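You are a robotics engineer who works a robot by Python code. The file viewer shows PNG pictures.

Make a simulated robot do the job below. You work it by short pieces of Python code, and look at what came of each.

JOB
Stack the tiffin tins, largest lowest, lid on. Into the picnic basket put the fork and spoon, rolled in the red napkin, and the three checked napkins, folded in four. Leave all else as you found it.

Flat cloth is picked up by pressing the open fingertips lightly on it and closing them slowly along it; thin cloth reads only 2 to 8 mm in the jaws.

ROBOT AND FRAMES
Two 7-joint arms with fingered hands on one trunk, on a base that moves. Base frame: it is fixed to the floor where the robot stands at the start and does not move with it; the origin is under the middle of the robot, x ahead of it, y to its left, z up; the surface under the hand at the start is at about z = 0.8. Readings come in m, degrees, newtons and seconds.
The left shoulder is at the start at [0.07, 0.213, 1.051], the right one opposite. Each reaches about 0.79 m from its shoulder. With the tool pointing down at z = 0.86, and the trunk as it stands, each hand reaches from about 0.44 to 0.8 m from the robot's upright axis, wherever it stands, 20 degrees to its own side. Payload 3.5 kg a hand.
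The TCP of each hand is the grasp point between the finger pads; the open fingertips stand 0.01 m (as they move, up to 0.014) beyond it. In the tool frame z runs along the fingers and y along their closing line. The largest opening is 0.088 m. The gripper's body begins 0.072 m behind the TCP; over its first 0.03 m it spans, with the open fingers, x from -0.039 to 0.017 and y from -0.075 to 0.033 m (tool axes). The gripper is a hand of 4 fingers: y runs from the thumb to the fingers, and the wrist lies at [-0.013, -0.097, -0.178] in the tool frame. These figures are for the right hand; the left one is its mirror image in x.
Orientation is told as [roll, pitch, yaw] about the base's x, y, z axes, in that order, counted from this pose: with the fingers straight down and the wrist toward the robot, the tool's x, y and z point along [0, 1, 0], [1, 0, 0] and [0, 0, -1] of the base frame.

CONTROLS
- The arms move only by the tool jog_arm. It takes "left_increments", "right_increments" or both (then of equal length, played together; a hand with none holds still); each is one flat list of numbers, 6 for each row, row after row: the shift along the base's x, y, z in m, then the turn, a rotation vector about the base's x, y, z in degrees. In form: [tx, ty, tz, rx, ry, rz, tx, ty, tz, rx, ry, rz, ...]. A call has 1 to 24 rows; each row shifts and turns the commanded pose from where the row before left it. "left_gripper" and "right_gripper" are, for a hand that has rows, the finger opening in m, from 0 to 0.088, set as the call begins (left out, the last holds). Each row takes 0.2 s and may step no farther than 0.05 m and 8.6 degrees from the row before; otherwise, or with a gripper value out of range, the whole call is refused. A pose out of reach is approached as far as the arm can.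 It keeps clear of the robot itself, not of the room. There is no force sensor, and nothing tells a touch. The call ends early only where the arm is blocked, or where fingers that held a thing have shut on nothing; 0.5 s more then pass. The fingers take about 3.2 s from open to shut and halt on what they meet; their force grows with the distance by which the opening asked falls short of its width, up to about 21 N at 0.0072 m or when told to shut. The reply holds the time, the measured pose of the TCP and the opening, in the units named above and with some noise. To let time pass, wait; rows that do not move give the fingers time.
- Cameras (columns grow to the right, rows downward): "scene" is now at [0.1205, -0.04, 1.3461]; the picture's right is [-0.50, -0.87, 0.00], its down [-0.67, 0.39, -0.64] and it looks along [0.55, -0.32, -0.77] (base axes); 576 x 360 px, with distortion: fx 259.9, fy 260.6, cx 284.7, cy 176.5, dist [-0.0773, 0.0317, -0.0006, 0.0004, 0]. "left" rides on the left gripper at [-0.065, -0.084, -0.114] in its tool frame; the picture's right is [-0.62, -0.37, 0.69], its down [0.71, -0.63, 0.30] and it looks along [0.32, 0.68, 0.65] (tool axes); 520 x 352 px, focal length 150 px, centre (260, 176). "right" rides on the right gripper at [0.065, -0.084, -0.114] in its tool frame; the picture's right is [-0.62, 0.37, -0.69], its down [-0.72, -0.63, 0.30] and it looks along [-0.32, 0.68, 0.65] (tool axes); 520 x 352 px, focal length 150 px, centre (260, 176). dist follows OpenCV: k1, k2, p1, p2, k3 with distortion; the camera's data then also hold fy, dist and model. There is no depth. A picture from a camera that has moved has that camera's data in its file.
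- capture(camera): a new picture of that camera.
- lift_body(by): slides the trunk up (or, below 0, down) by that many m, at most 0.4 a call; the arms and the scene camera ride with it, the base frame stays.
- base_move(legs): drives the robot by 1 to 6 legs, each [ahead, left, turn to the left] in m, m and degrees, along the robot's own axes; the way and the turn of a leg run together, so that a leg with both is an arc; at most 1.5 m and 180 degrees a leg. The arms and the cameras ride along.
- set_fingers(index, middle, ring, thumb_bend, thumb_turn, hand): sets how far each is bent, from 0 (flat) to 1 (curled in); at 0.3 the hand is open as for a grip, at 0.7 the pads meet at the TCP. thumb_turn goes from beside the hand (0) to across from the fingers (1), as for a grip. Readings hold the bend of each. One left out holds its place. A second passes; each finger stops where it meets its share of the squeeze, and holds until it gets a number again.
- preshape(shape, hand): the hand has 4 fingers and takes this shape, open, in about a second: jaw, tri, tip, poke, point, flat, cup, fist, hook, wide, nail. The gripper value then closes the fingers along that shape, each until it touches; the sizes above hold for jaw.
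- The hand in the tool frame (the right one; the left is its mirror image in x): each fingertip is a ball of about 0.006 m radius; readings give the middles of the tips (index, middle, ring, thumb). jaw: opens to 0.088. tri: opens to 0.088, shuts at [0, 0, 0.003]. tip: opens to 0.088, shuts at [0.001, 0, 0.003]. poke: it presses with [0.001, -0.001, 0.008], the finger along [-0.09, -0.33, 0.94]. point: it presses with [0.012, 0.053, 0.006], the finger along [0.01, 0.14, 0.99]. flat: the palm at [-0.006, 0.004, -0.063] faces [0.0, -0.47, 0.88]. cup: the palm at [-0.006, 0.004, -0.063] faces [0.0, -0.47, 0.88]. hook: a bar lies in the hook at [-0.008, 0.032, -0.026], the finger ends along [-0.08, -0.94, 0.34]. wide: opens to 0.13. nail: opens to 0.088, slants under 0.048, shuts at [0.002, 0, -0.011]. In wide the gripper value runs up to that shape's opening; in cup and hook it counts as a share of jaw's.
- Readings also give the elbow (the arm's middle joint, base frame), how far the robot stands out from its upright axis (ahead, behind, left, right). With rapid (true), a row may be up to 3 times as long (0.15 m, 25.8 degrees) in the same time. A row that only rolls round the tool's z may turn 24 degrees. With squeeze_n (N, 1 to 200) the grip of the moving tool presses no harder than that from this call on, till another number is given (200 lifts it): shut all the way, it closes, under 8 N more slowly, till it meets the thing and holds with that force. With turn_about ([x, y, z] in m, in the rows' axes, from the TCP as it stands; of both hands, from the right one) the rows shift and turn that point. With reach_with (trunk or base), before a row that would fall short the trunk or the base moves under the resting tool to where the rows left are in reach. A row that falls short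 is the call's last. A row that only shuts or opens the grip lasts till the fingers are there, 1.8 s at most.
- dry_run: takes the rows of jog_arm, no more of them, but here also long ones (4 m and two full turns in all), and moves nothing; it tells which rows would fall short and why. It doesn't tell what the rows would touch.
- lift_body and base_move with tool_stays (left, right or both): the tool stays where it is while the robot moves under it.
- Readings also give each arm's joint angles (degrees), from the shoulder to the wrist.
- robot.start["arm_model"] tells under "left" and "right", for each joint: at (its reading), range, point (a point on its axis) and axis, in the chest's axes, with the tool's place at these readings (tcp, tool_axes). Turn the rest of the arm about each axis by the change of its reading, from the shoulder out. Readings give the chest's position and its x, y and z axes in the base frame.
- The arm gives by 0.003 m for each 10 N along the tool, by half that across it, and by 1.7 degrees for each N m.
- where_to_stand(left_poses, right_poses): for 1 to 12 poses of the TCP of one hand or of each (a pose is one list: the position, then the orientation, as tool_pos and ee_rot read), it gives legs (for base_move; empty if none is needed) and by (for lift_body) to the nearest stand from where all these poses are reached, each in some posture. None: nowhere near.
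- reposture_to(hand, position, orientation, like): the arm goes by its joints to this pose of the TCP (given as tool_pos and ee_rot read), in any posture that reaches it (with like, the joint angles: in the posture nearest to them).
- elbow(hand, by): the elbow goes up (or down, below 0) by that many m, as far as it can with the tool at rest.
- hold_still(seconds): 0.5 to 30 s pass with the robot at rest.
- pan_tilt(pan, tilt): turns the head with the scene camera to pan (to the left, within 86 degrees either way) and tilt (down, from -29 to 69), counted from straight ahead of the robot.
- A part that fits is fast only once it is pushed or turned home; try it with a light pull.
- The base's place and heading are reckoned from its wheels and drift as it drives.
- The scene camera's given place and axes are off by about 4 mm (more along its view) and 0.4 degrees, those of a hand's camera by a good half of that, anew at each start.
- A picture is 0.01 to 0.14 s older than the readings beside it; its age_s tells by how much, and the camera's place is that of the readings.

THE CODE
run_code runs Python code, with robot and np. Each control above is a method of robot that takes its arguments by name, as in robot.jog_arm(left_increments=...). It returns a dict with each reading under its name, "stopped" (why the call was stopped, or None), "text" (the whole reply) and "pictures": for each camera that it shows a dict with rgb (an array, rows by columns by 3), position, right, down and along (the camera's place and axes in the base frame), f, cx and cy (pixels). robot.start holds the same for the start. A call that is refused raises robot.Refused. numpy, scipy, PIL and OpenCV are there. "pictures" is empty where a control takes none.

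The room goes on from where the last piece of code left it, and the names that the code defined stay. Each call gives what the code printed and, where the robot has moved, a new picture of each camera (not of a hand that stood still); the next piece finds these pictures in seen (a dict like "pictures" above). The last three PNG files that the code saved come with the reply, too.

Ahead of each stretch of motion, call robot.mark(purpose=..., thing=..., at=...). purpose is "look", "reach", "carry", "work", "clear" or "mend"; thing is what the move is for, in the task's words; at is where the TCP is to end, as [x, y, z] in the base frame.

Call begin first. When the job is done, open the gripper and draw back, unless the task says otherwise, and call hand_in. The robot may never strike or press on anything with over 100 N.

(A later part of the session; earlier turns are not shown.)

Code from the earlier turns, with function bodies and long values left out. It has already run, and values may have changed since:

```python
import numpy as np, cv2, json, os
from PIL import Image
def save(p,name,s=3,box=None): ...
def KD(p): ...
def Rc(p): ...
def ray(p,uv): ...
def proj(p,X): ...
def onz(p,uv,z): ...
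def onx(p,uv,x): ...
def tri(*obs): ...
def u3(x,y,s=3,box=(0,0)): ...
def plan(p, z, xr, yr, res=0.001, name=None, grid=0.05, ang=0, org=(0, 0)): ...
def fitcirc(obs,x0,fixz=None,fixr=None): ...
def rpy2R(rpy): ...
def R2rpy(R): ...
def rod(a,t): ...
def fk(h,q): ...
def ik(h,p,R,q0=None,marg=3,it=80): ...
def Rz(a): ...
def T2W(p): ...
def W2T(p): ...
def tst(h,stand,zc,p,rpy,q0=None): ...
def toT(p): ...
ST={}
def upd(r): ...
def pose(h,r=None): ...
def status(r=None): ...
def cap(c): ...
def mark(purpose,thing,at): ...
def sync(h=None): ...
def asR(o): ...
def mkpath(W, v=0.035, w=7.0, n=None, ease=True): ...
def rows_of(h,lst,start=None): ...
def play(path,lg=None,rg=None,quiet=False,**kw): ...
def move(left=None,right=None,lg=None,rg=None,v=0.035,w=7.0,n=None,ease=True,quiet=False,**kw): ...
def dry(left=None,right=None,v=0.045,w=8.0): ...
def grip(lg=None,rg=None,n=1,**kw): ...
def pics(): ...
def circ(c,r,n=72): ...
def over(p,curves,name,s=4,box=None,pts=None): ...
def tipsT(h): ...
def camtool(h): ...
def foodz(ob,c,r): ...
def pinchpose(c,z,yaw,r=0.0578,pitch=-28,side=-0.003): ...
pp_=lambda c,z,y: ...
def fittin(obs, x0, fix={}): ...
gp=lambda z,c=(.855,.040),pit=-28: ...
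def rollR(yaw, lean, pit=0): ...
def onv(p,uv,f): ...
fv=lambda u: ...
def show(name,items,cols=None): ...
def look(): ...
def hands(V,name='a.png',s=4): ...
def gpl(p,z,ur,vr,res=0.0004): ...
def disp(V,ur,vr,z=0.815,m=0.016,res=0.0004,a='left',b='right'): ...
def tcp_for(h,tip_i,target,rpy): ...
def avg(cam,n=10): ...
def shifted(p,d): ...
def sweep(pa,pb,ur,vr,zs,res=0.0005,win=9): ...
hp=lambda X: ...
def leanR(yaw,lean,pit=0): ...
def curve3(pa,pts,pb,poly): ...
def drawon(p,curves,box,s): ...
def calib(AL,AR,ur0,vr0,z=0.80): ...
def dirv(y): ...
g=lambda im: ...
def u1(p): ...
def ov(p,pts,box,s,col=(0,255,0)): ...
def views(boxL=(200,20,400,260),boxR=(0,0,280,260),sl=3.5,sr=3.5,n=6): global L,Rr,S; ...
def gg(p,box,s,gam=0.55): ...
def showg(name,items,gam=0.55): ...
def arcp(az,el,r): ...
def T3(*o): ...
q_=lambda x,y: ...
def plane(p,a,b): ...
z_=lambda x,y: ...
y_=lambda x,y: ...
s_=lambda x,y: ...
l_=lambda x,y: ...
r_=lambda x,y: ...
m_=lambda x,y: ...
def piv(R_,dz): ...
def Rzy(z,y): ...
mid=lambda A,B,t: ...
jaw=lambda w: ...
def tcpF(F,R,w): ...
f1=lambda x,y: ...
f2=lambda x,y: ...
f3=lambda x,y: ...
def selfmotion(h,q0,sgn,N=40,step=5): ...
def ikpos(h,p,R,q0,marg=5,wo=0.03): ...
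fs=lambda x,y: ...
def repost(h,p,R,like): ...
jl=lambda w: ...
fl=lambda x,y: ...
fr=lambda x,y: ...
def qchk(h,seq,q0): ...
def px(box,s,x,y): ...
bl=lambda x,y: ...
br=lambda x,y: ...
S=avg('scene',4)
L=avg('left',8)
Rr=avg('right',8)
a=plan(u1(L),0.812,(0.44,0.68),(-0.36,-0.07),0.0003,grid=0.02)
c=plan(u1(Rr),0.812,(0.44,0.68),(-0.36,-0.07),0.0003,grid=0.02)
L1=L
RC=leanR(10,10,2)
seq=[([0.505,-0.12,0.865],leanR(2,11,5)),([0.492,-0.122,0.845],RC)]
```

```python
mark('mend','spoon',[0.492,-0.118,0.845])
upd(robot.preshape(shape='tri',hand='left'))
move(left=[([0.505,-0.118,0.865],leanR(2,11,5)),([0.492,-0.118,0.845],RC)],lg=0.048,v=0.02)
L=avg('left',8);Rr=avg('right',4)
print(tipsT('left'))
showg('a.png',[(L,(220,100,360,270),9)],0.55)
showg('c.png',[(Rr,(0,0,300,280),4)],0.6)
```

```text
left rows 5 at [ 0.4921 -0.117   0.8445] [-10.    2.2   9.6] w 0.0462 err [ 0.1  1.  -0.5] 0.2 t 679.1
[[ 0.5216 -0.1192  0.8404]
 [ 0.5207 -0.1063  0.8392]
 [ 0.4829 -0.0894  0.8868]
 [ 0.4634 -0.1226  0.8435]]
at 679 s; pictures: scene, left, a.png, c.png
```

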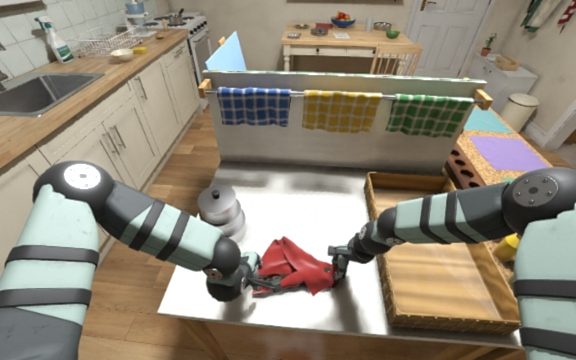

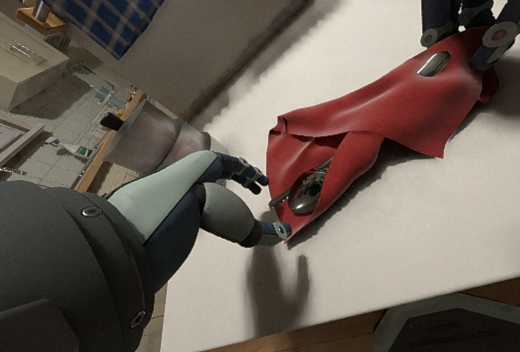

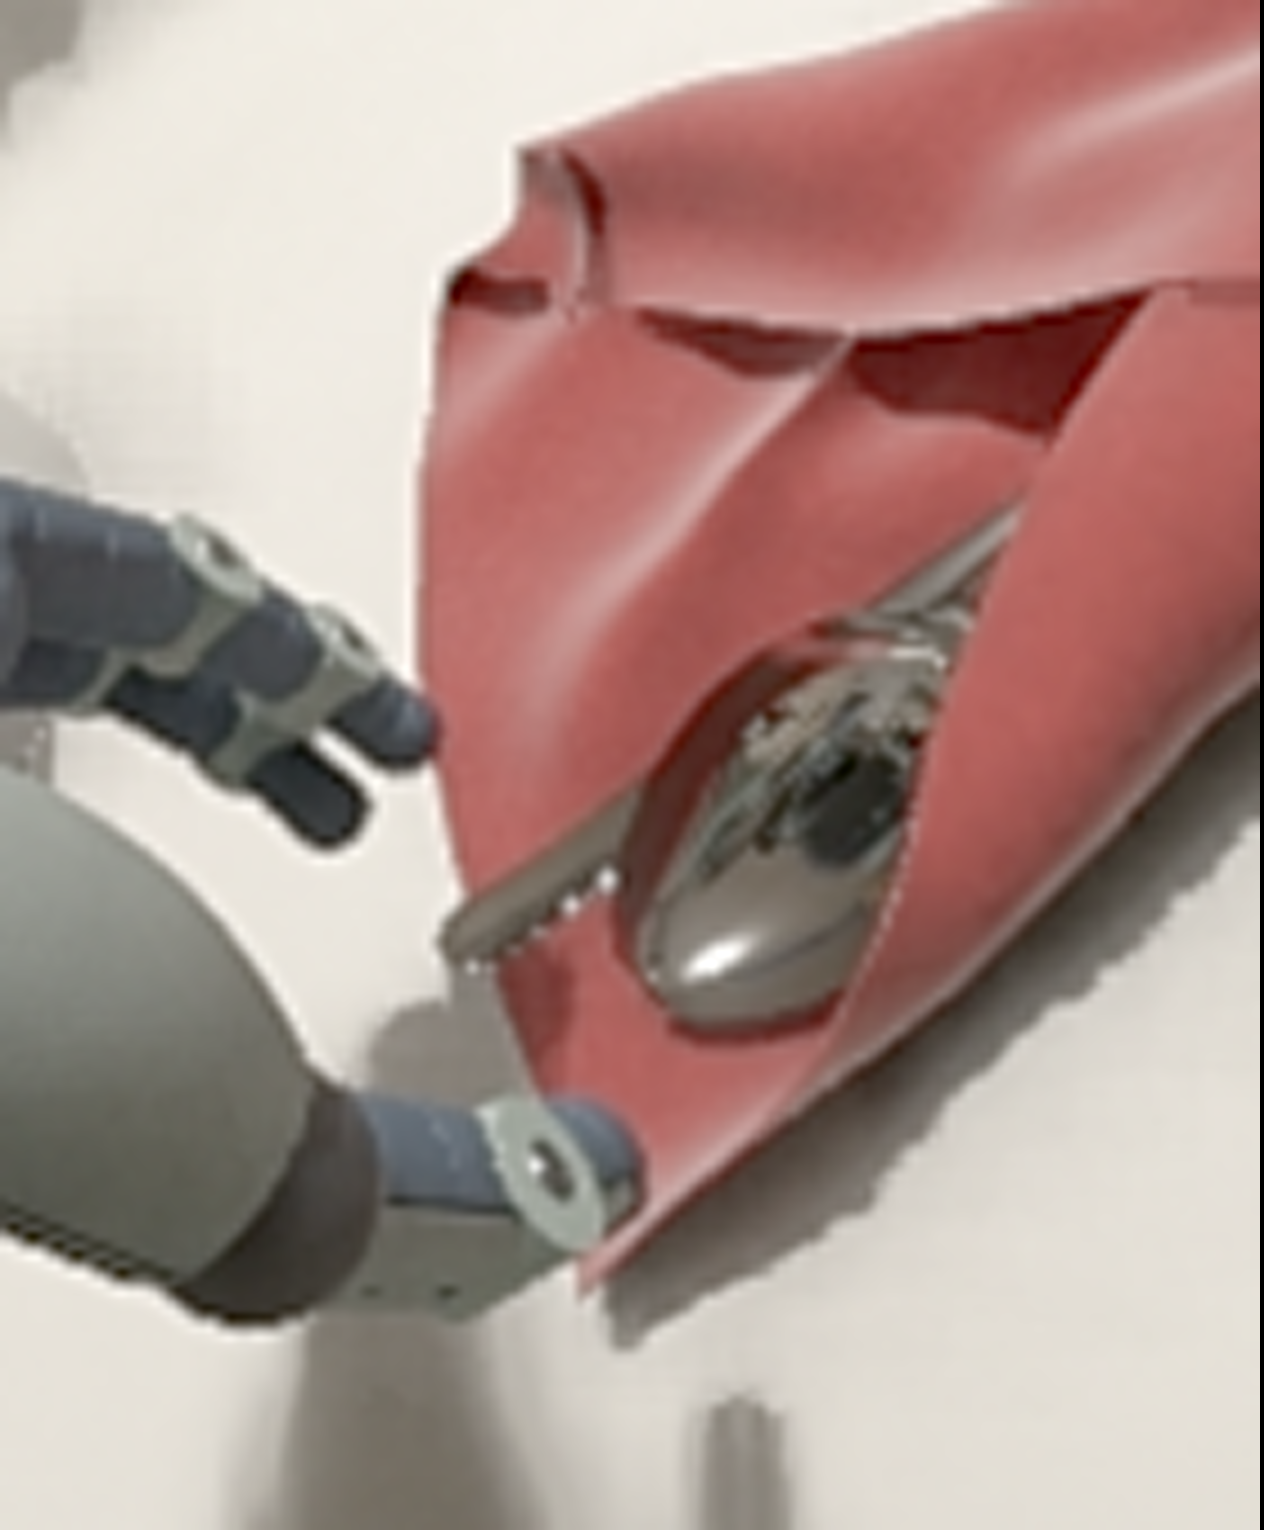

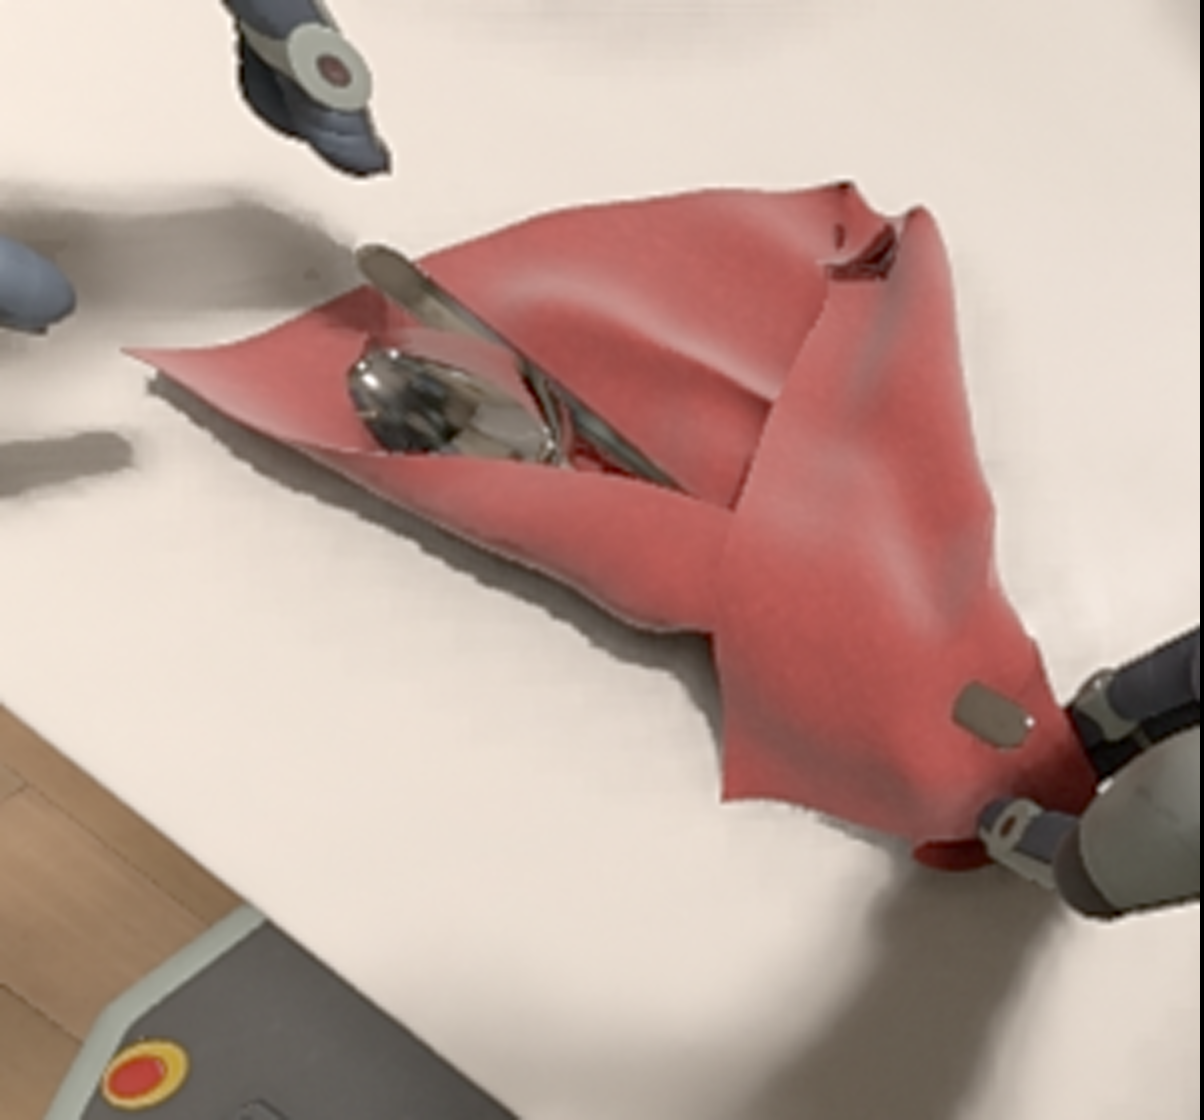

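```python
b1=lambda x,y:(275+x/13-.5,150+y/13-.5)
b2=lambda x,y:(220+x/9-.5,100+y/9-.5)
print('corner',tri((L1,b1(568,1478)),(L,b2(583,1295))))
print('corner shadow',tri((L1,b1(620,1520)),(L,b2(625,1345))))
print('hem x outer',tri((L1,b1(780,95)),(L,b2(1155,292))))
# bowl outline
o1=[b1(*q) for q in [(735,482),(620,505),(500,570),(420,690),(380,830),(390,940),(430,1020),(510,1078),(600,1085),(700,1015),(775,930)]]
o2=[b2(*q) for q in [(960,590),(880,600),(790,628),(700,685),(640,780),(622,870),(635,960),(675,1018),(745,1035),(835,1020)]]
print('bowl');curve3(L,o2[2:],L1,o1)
h1=[b1(*q) for q in [(780,95),(745,300),(740,600),(765,800),(778,950),(775,1080),(700,1250),(568,1478)]]
h2=[b2(*q) for q in [(1155,292),(1030,480),(945,670),(905,850),(870,970),(810,1080),(700,1180),(583,1295)]]
print('hem');curve3(L,h2[1:-1],L1,h1)
print('fork tip',onz(L,b2(450,950),0.812),onz(L,b2(450,950),0.806))
print('fork tip shadow',onz(L,b2(455,990),0.801))
a=plan(u1(L),0.813,(0.44,0.58),(-0.23,-0.08),0.0002,grid=0.01)
c=plan(u1(L1),0.813,(0.44,0.58),(-0.23,-0.08),0.0002,grid=0.01)
Image.fromarray(np.hstack([a,c])).save('b.png')
```

```text
corner (array([ 0.4592, -0.1058,  0.8102]), [0.0002, 0.0002])
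corner shadow (array([ 0.4545, -0.1047,  0.8002]), [0.0001, 0.0001])
hem x outer (array([ 0.5235, -0.2204,  0.8298]), [0.0005, 0.0005])
bowl
(307.27777777777777, 169.27777777777777) (array([ 0.5136, -0.1676,  0.8258]), [0.0001, 0.0001])
(297.27777777777777, 175.61111111111111) (array([ 0.5117, -0.1551,  0.8283]), [0.0001, 0.0001])
(290.6111111111111, 186.16666666666669) (array([ 0.5086, -0.1416,  0.8215]), [0.0004, 0.0004])
(288.6111111111111, 196.16666666666669) (array([ 0.4665, -0.1515,  0.8841]), [0.0001, 0.0001])
(290.05555555555554, 206.16666666666669) (array([ 0.4959, -0.1266,  0.8036]), [0.0001, 0.0001])
(294.5, 212.61111111111111) (array([ 0.4886, -0.127 ,  0.7982]), [0.0001, 0.0001])
(302.27777777777777, 214.5) (array([ 0.5048, -0.1198,  0.7341]), [0.0001, 0.0001])
(312.27777777777777, 212.83333333333331) (array([ 0.5658, -0.1024,  0.5364]), [0.0002, 0.0002])
hem
(333.94444444444446, 152.83333333333334) (array([ 0.5084, -0.1969,  0.8336]), [0.0002, 0.0002])
(324.5, 173.94444444444446) (array([ 0.4948, -0.1786,  0.8319]), [0.0003, 0.0003])
(320.05555555555554, 193.94444444444446) (array([ 0.4834, -0.1655,  0.8233]), [0.0004, 0.0004])
(316.1666666666667, 207.27777777777777) (array([ 0.4741, -0.1552,  0.8209]), [0.0001, 0.0001])
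(309.5, 219.5) (array([ 0.4668, -0.1438,  0.8203]), [0.0001, 0.0001])
(297.27777777777777, 230.61111111111111) (array([ 0.4625, -0.1278,  0.8201]), [0.0002, 0.0002])
fork tip [ 0.5068 -0.1052  0.812 ] [ 0.51   -0.1026  0.806 ]
fork tip shadow [ 0.5067 -0.0991  0.801 ]
at 679 s; pictures: b.png
```

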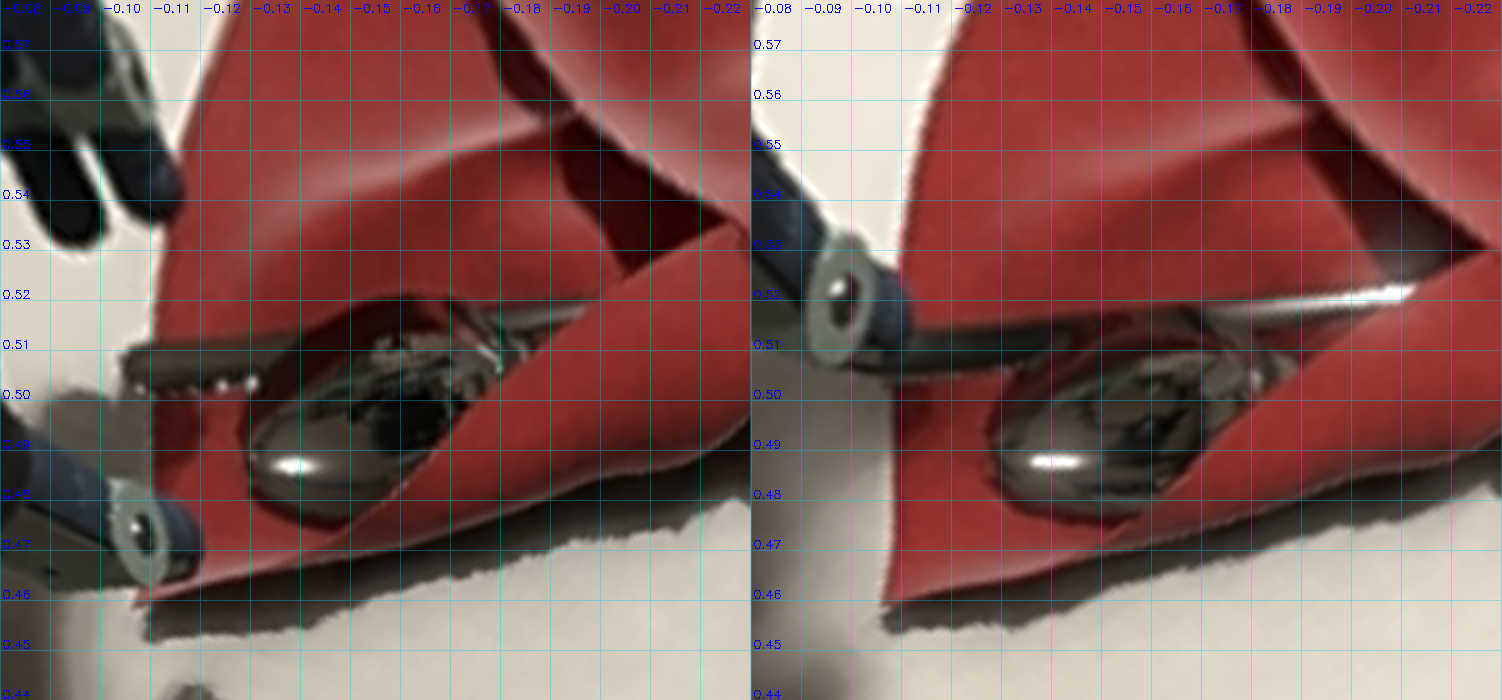

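```python
RC=leanR(11,8,14)
pg=np.array([0.5105,-0.158,0.8235])
mark('mend','spoon',pg)
seq=[([0.514,-0.150,0.845],RC),(pg,RC)]
qchk('left',seq,ST['left_joint angles'])
move(left=seq,lg=0.022,v=0.010)
L=avg('left',6);Rr=avg('right',6)
print(tipsT('left'))
showg('a.png',[(L,(220,120,340,270),9)],0.55)
showg('c.png',[(Rr,(20,10,220,170),8)],0.55)
```

```text
[107.  19.  52. 110.  50.  19.   9.] 0.0 [0.4  0.06 1.24]
[103.  17.  51. 108.  49.  22.   9.] 0.0 [0.41 0.05 1.22]
left rows 8 at [ 0.5103 -0.1571  0.8229] [-8.  13.8  9.2] w 0.022 err [-0.2  0.9 -0.6] 0.3 t 681.1
[[ 0.5276 -0.1618  0.8166]
 [ 0.5249 -0.148   0.8142]
 [ 0.5111 -0.1292  0.8658]
 [ 0.4919 -0.1603  0.8241]]
at 681 s; pictures: scene, left, a.png, c.png
```

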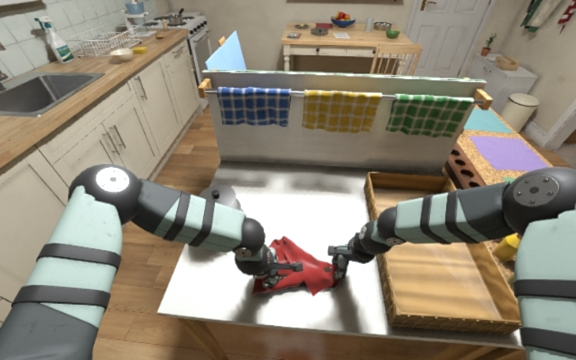

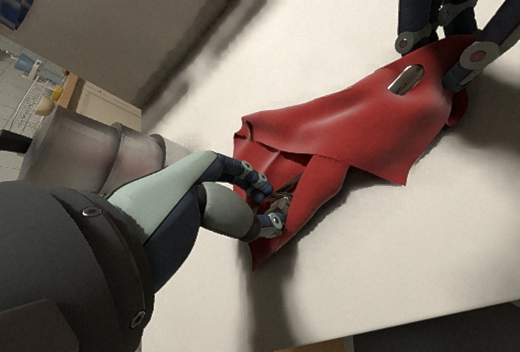

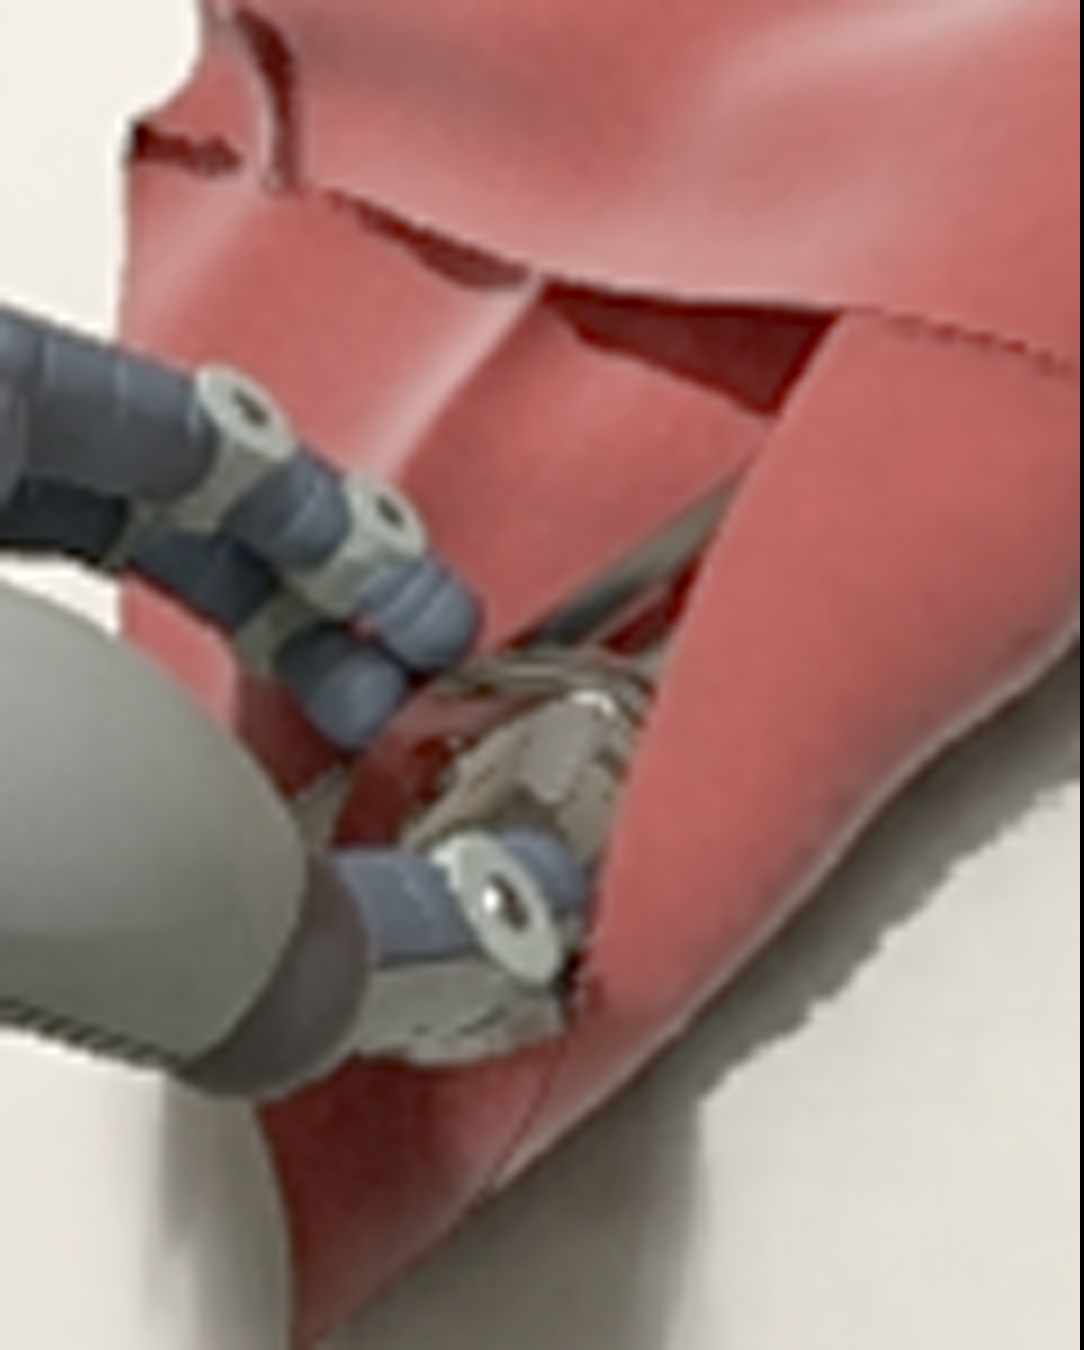

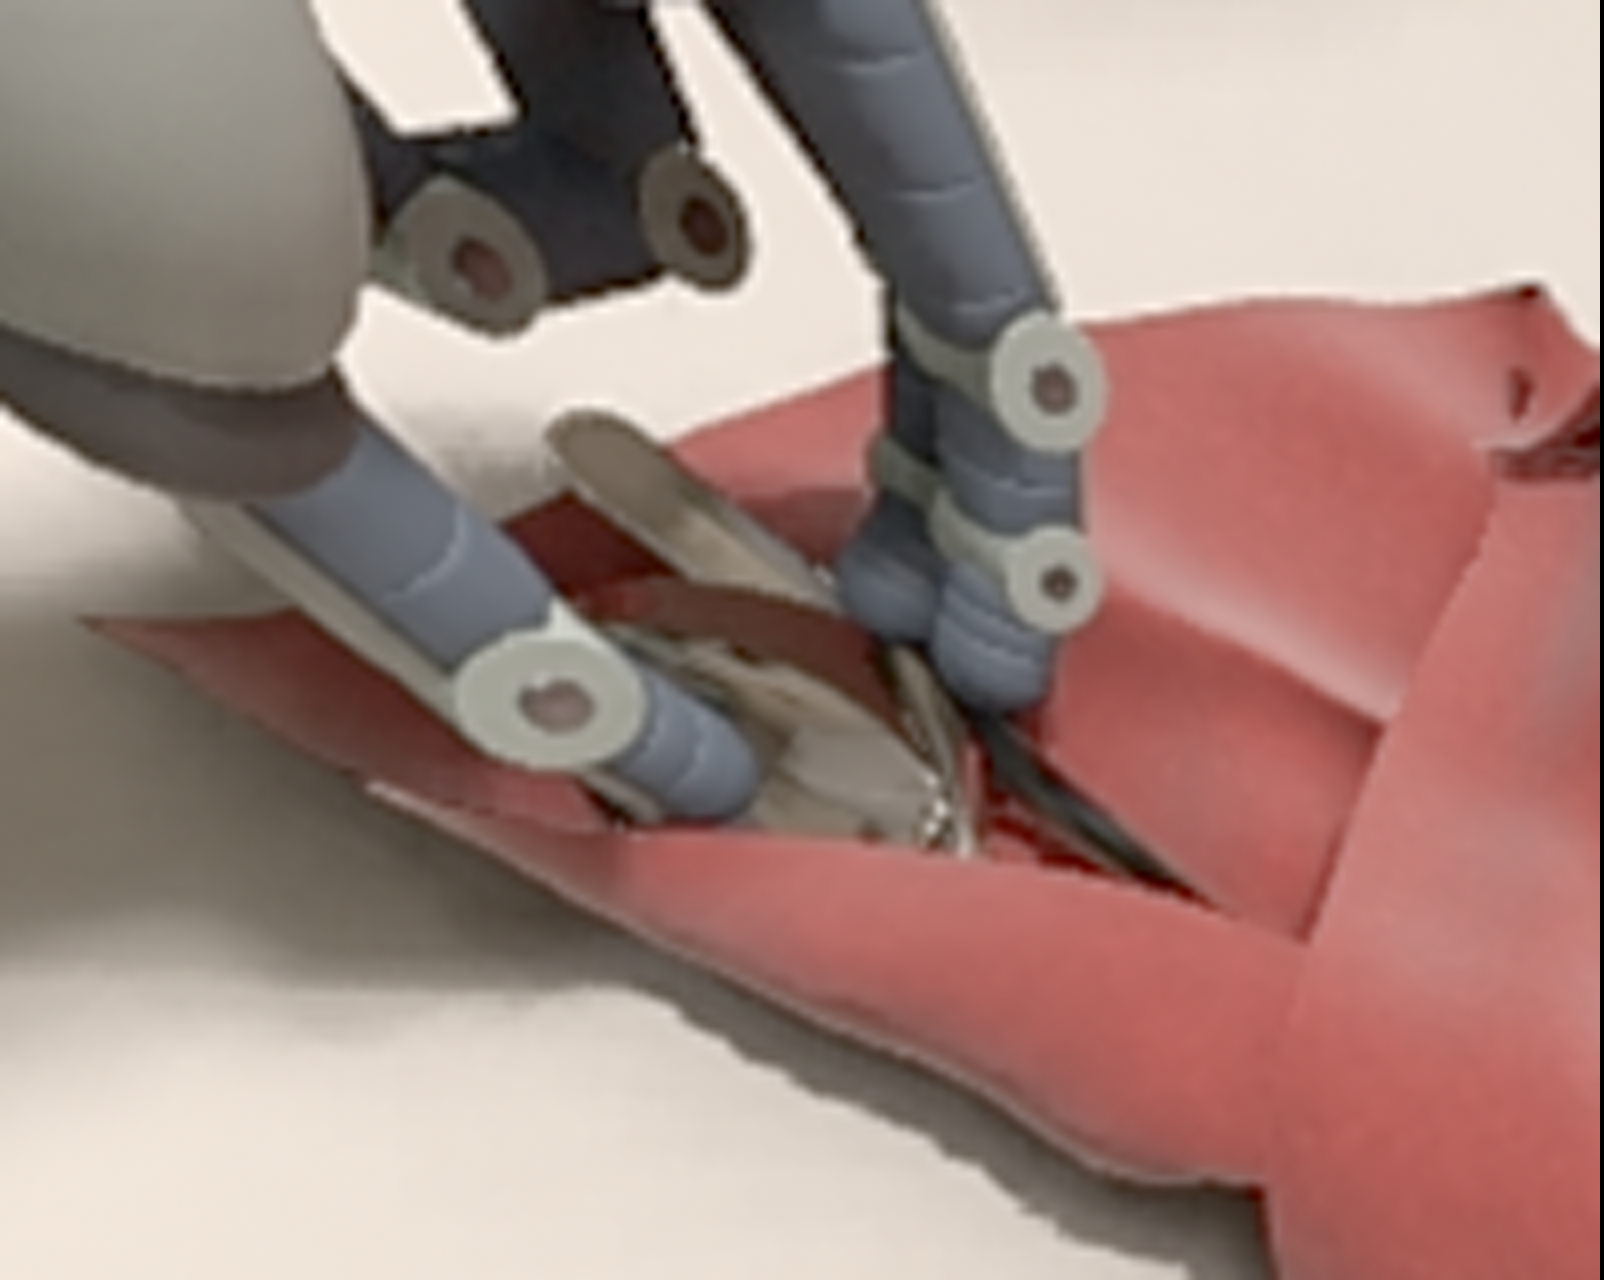

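```python
t=tipsT('left')
b3=lambda x,y:(220+x/9-.5,120+y/9-.5)
brr=lambda x,y:(20+x/8-.5,10+y/8-.5)
obs={0:(992,650),1:(895,585),3:(700,765)}
from scipy.optimize import least_squares
def res(d):
    P=shifted(Rr,np.array([d[0],d[1],0]))
    return np.concatenate([np.ravel(proj(P,t[i]))-np.array(brr(*obs[i])) for i in obs])
s=least_squares(res,[0,0]);print(s.x,s.fun)
RS=shifted(Rr,np.array([s.x[0],s.x[1],0]))
print([np.round((np.ravel(proj(L,t[i]))+.5-[220,120])*9) for i in (0,1,3)])
rimR=[brr(*q) for q in [(560,600),(600,578),(680,578),(780,600),(880,635),(940,700),(975,780),(975,850)]]
rimL=[b3(*q) for q in [(335,830),(360,765),(420,695),(480,660),(560,648),(640,665)]]
curve3(L,rimL,RS,rimR)
print('with L1');curve3(L,rimL,L1,o1)
print('fork tip',tri((L1,b1(130,1120)),(RS,brr(560,425))))
```

```text
[-0.0082  0.0009] [ 1.384   0.1314  1.4929  1.0472 -2.4105 -1.0963]
[array([423., 618.]), array([353., 697.]), array([515., 899.])]
(256.72222222222223, 211.72222222222223) (array([ 0.5127, -0.1366,  0.8101]), [0.0, 0.0])
(259.5, 204.5) (array([ 0.5202, -0.1404,  0.8032]), [0.0004, 0.0004])
(266.1666666666667, 196.72222222222223) (array([ 0.509 , -0.1684,  0.845 ]), [0.0, 0.0])
(272.8333333333333, 192.83333333333331) (array([ 0.5003, -0.183 ,  0.868 ]), [0.0, 0.0])
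(281.72222222222223, 191.5) (array([ 0.4942, -0.1918,  0.8788]), [0.0, 0.0])
(290.6111111111111, 193.38888888888889) (array([ 0.5072, -0.1836,  0.822 ]), [0.0, 0.0])
with L1
(256.72222222222223, 211.72222222222223) (array([ 0.5089, -0.143 ,  0.8226]), [0.0, 0.0])
(259.5, 204.5) (array([ 0.4998, -0.1682,  0.8633]), [0.0001, 0.0001])
(266.1666666666667, 196.72222222222223) (array([ 0.5112, -0.1652,  0.8368]), [0.0008, 0.0008])
(272.8333333333333, 192.83333333333331) (array([ 0.5174, -0.1667,  0.8187]), [0.001, 0.001])
(281.72222222222223, 191.5) (array([ 0.5185, -0.1727,  0.8072]), [0.0, 0.0])
(290.6111111111111, 193.38888888888889) (array([ 0.5073, -0.1835,  0.8217]), [0.0, 0.0])
fork tip (array([ 0.5128, -0.0934,  0.7971]), [0.0005, 0.0005])
at 681 s; pictures: none, as the robot has not moved
```

```python
move(left=[(pg+[0.001,0,-0.003],RC)],n=1,ease=False)
move(left=[(pg+[0.004,0.0005,-0.004],RC)],lg=0.0,n=5,ease=False,squeeze_n=16)
grip(lg=0.0)
L=avg('left',6);Rr=avg('right',6)
print(tipsT('left'))
showg('a.png',[(L,(220,40,480,280),6)],0.55)
showg('c.png',[(Rr,(20,10,290,240),6)],0.55)
```

```text
left rows 1 at [ 0.5113 -0.1571  0.8203] [-8.  13.8  9.2] w 0.022 err [-0.2  0.9 -0.2] 0.3 t 681.6
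left rows 5 at [ 0.5145 -0.1562  0.8192] [-8.  13.8  9.1] w 0.0 err [-0.   1.3 -0.3] 0.2 t 684.1
left rows 1 at [ 0.5145 -0.1562  0.8195] [-8.  13.9  9.2] w 0.0 err [-0.   1.3 -0. ] 0.3 t 684.5
[[ 0.5194 -0.1633  0.8171]
 [ 0.5168 -0.1441  0.814 ]
 [ 0.5186 -0.1269  0.8706]
 [ 0.5098 -0.1571  0.818 ]]
at 685 s; pictures: scene, left, a.png, c.png
```

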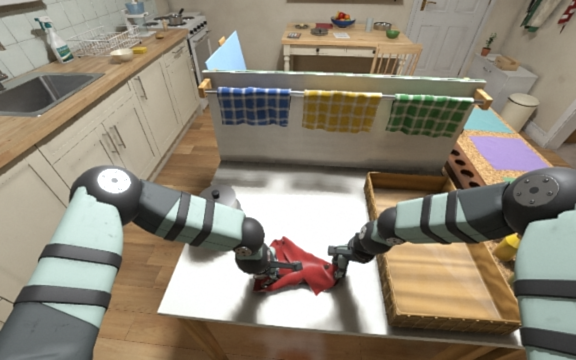

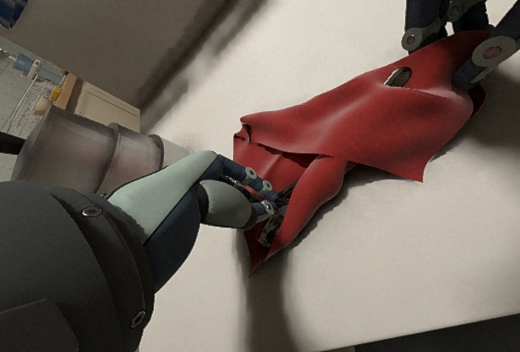

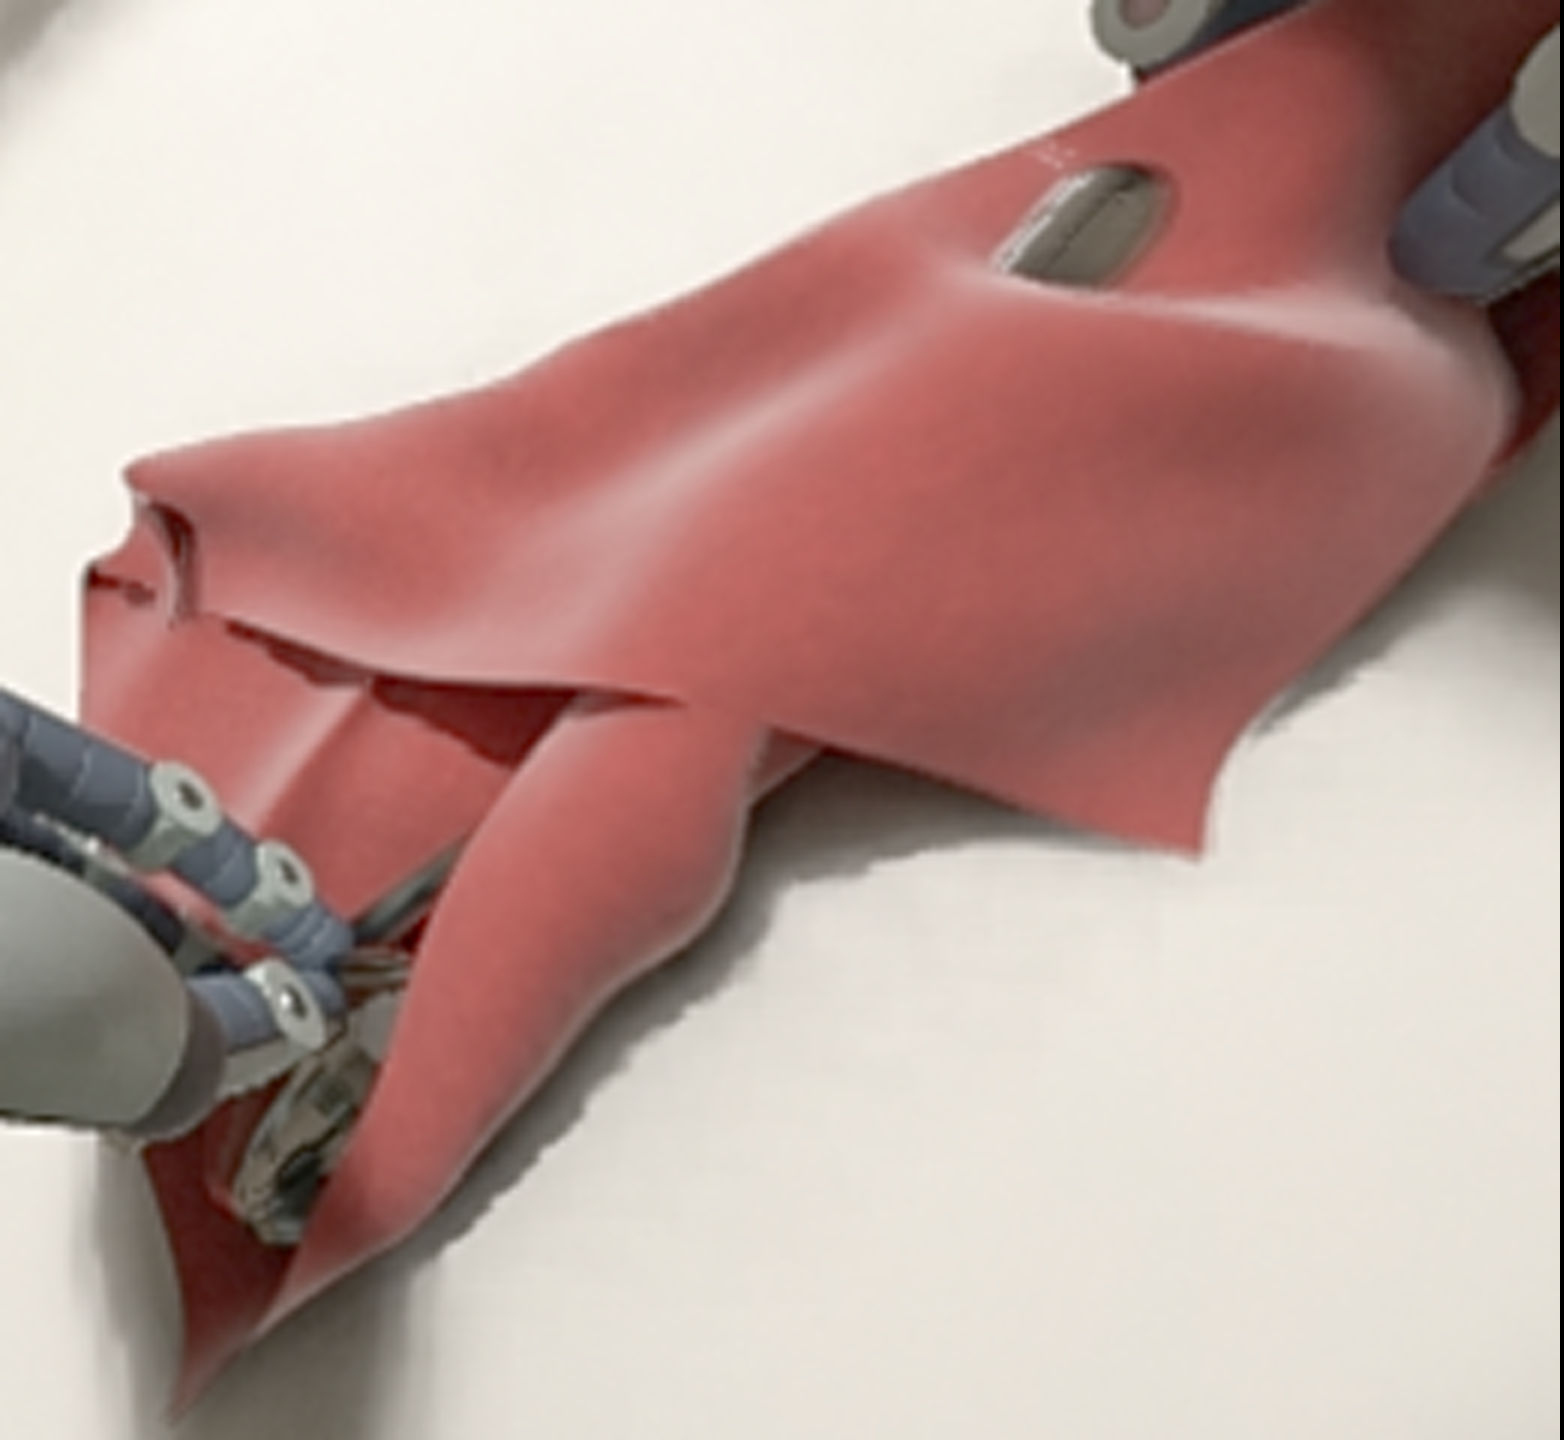

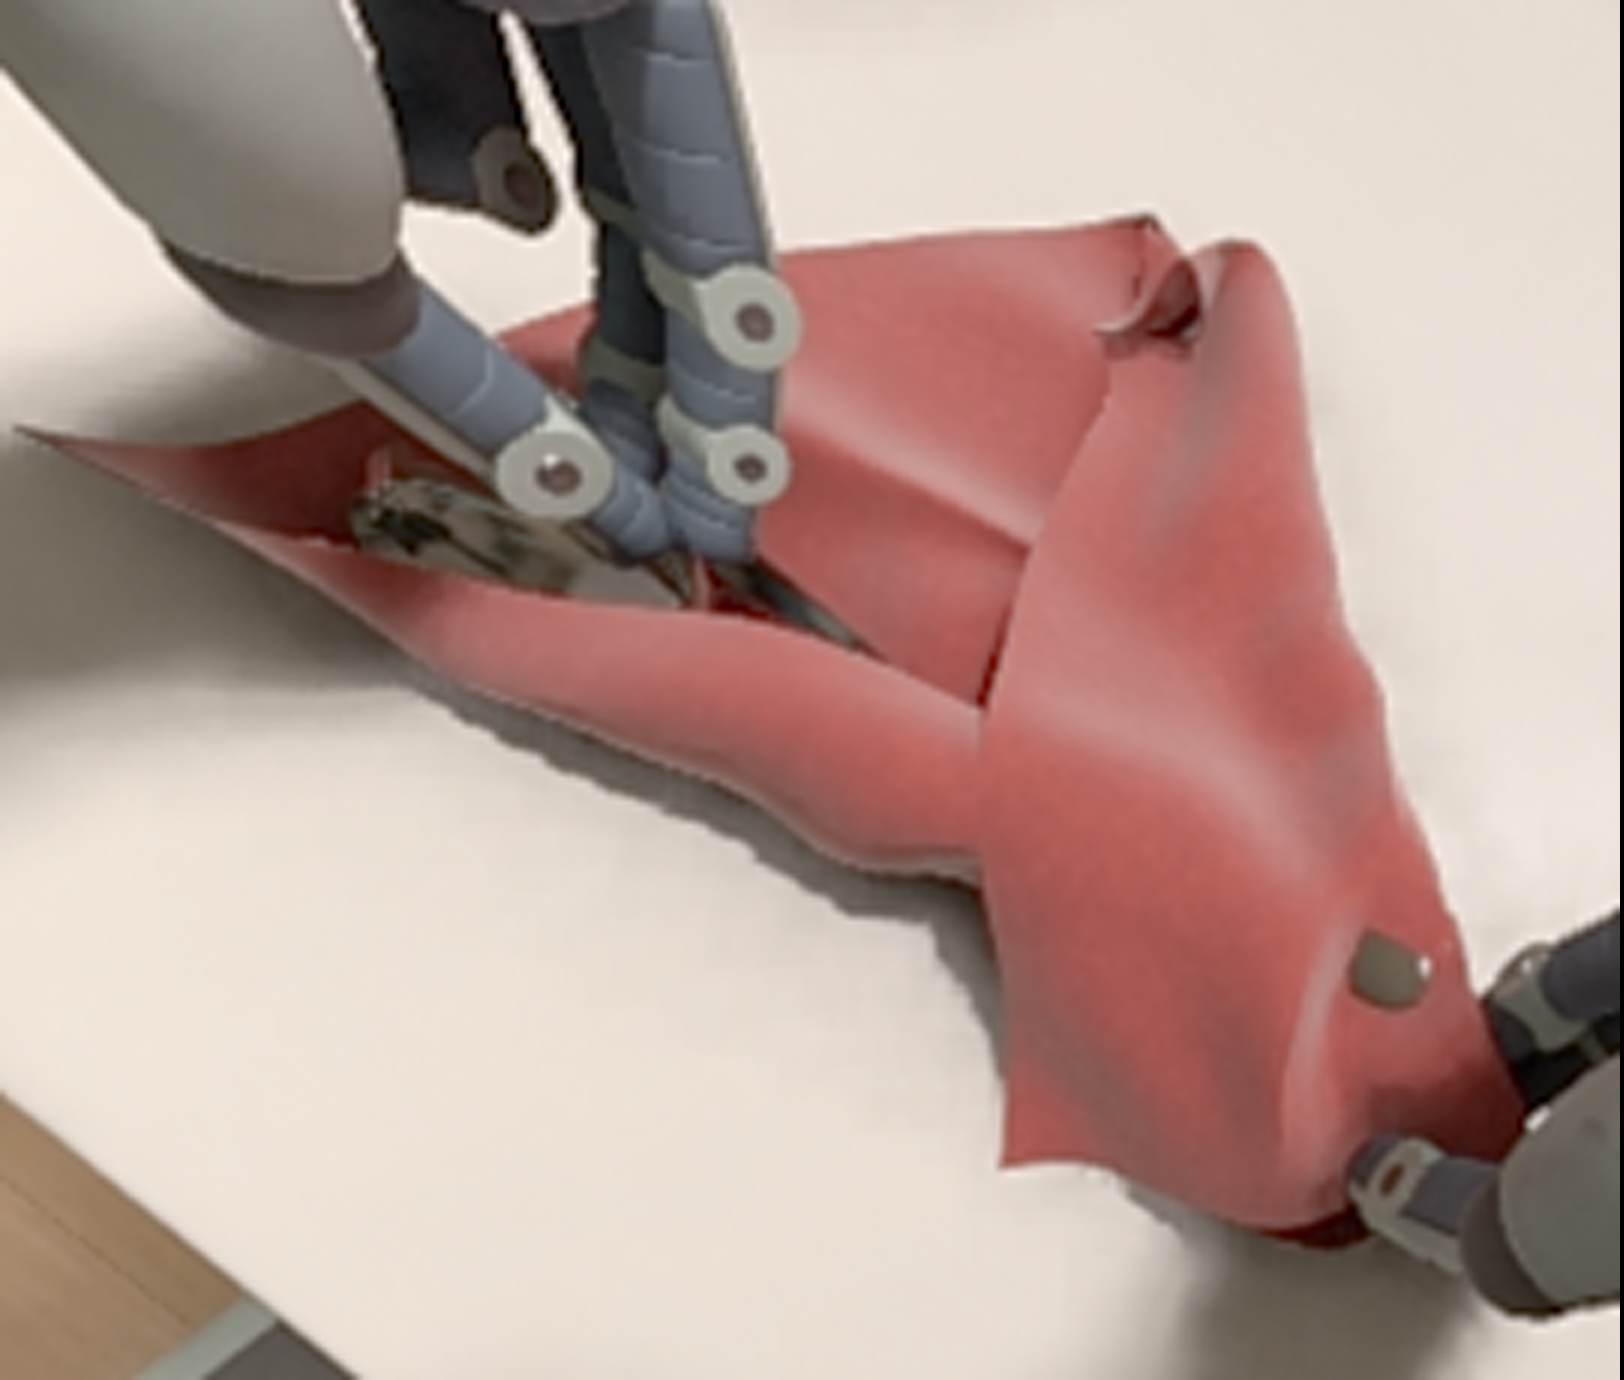

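```python
RS=shifted(Rr,np.array([-0.0082,0.0009,0]))
a=plan(u1(L),0.812,(0.44,0.58),(-0.23,-0.08),0.0002,grid=0.01)
c=plan(u1(RS),0.812,(0.44,0.58),(-0.23,-0.08),0.0002,grid=0.01)
im=np.hstack([a,c]);im=(255*(im/255.)**0.6).astype('u1')
Image.fromarray(im).save('b.png')
showg('a.png',[(L,(235,170,315,280),12)],0.5)
showg('c.png',[(Rr,(20,50,170,150),10)],0.5)
```

```text
at 685 s; pictures: b.png, a.png, c.png
```

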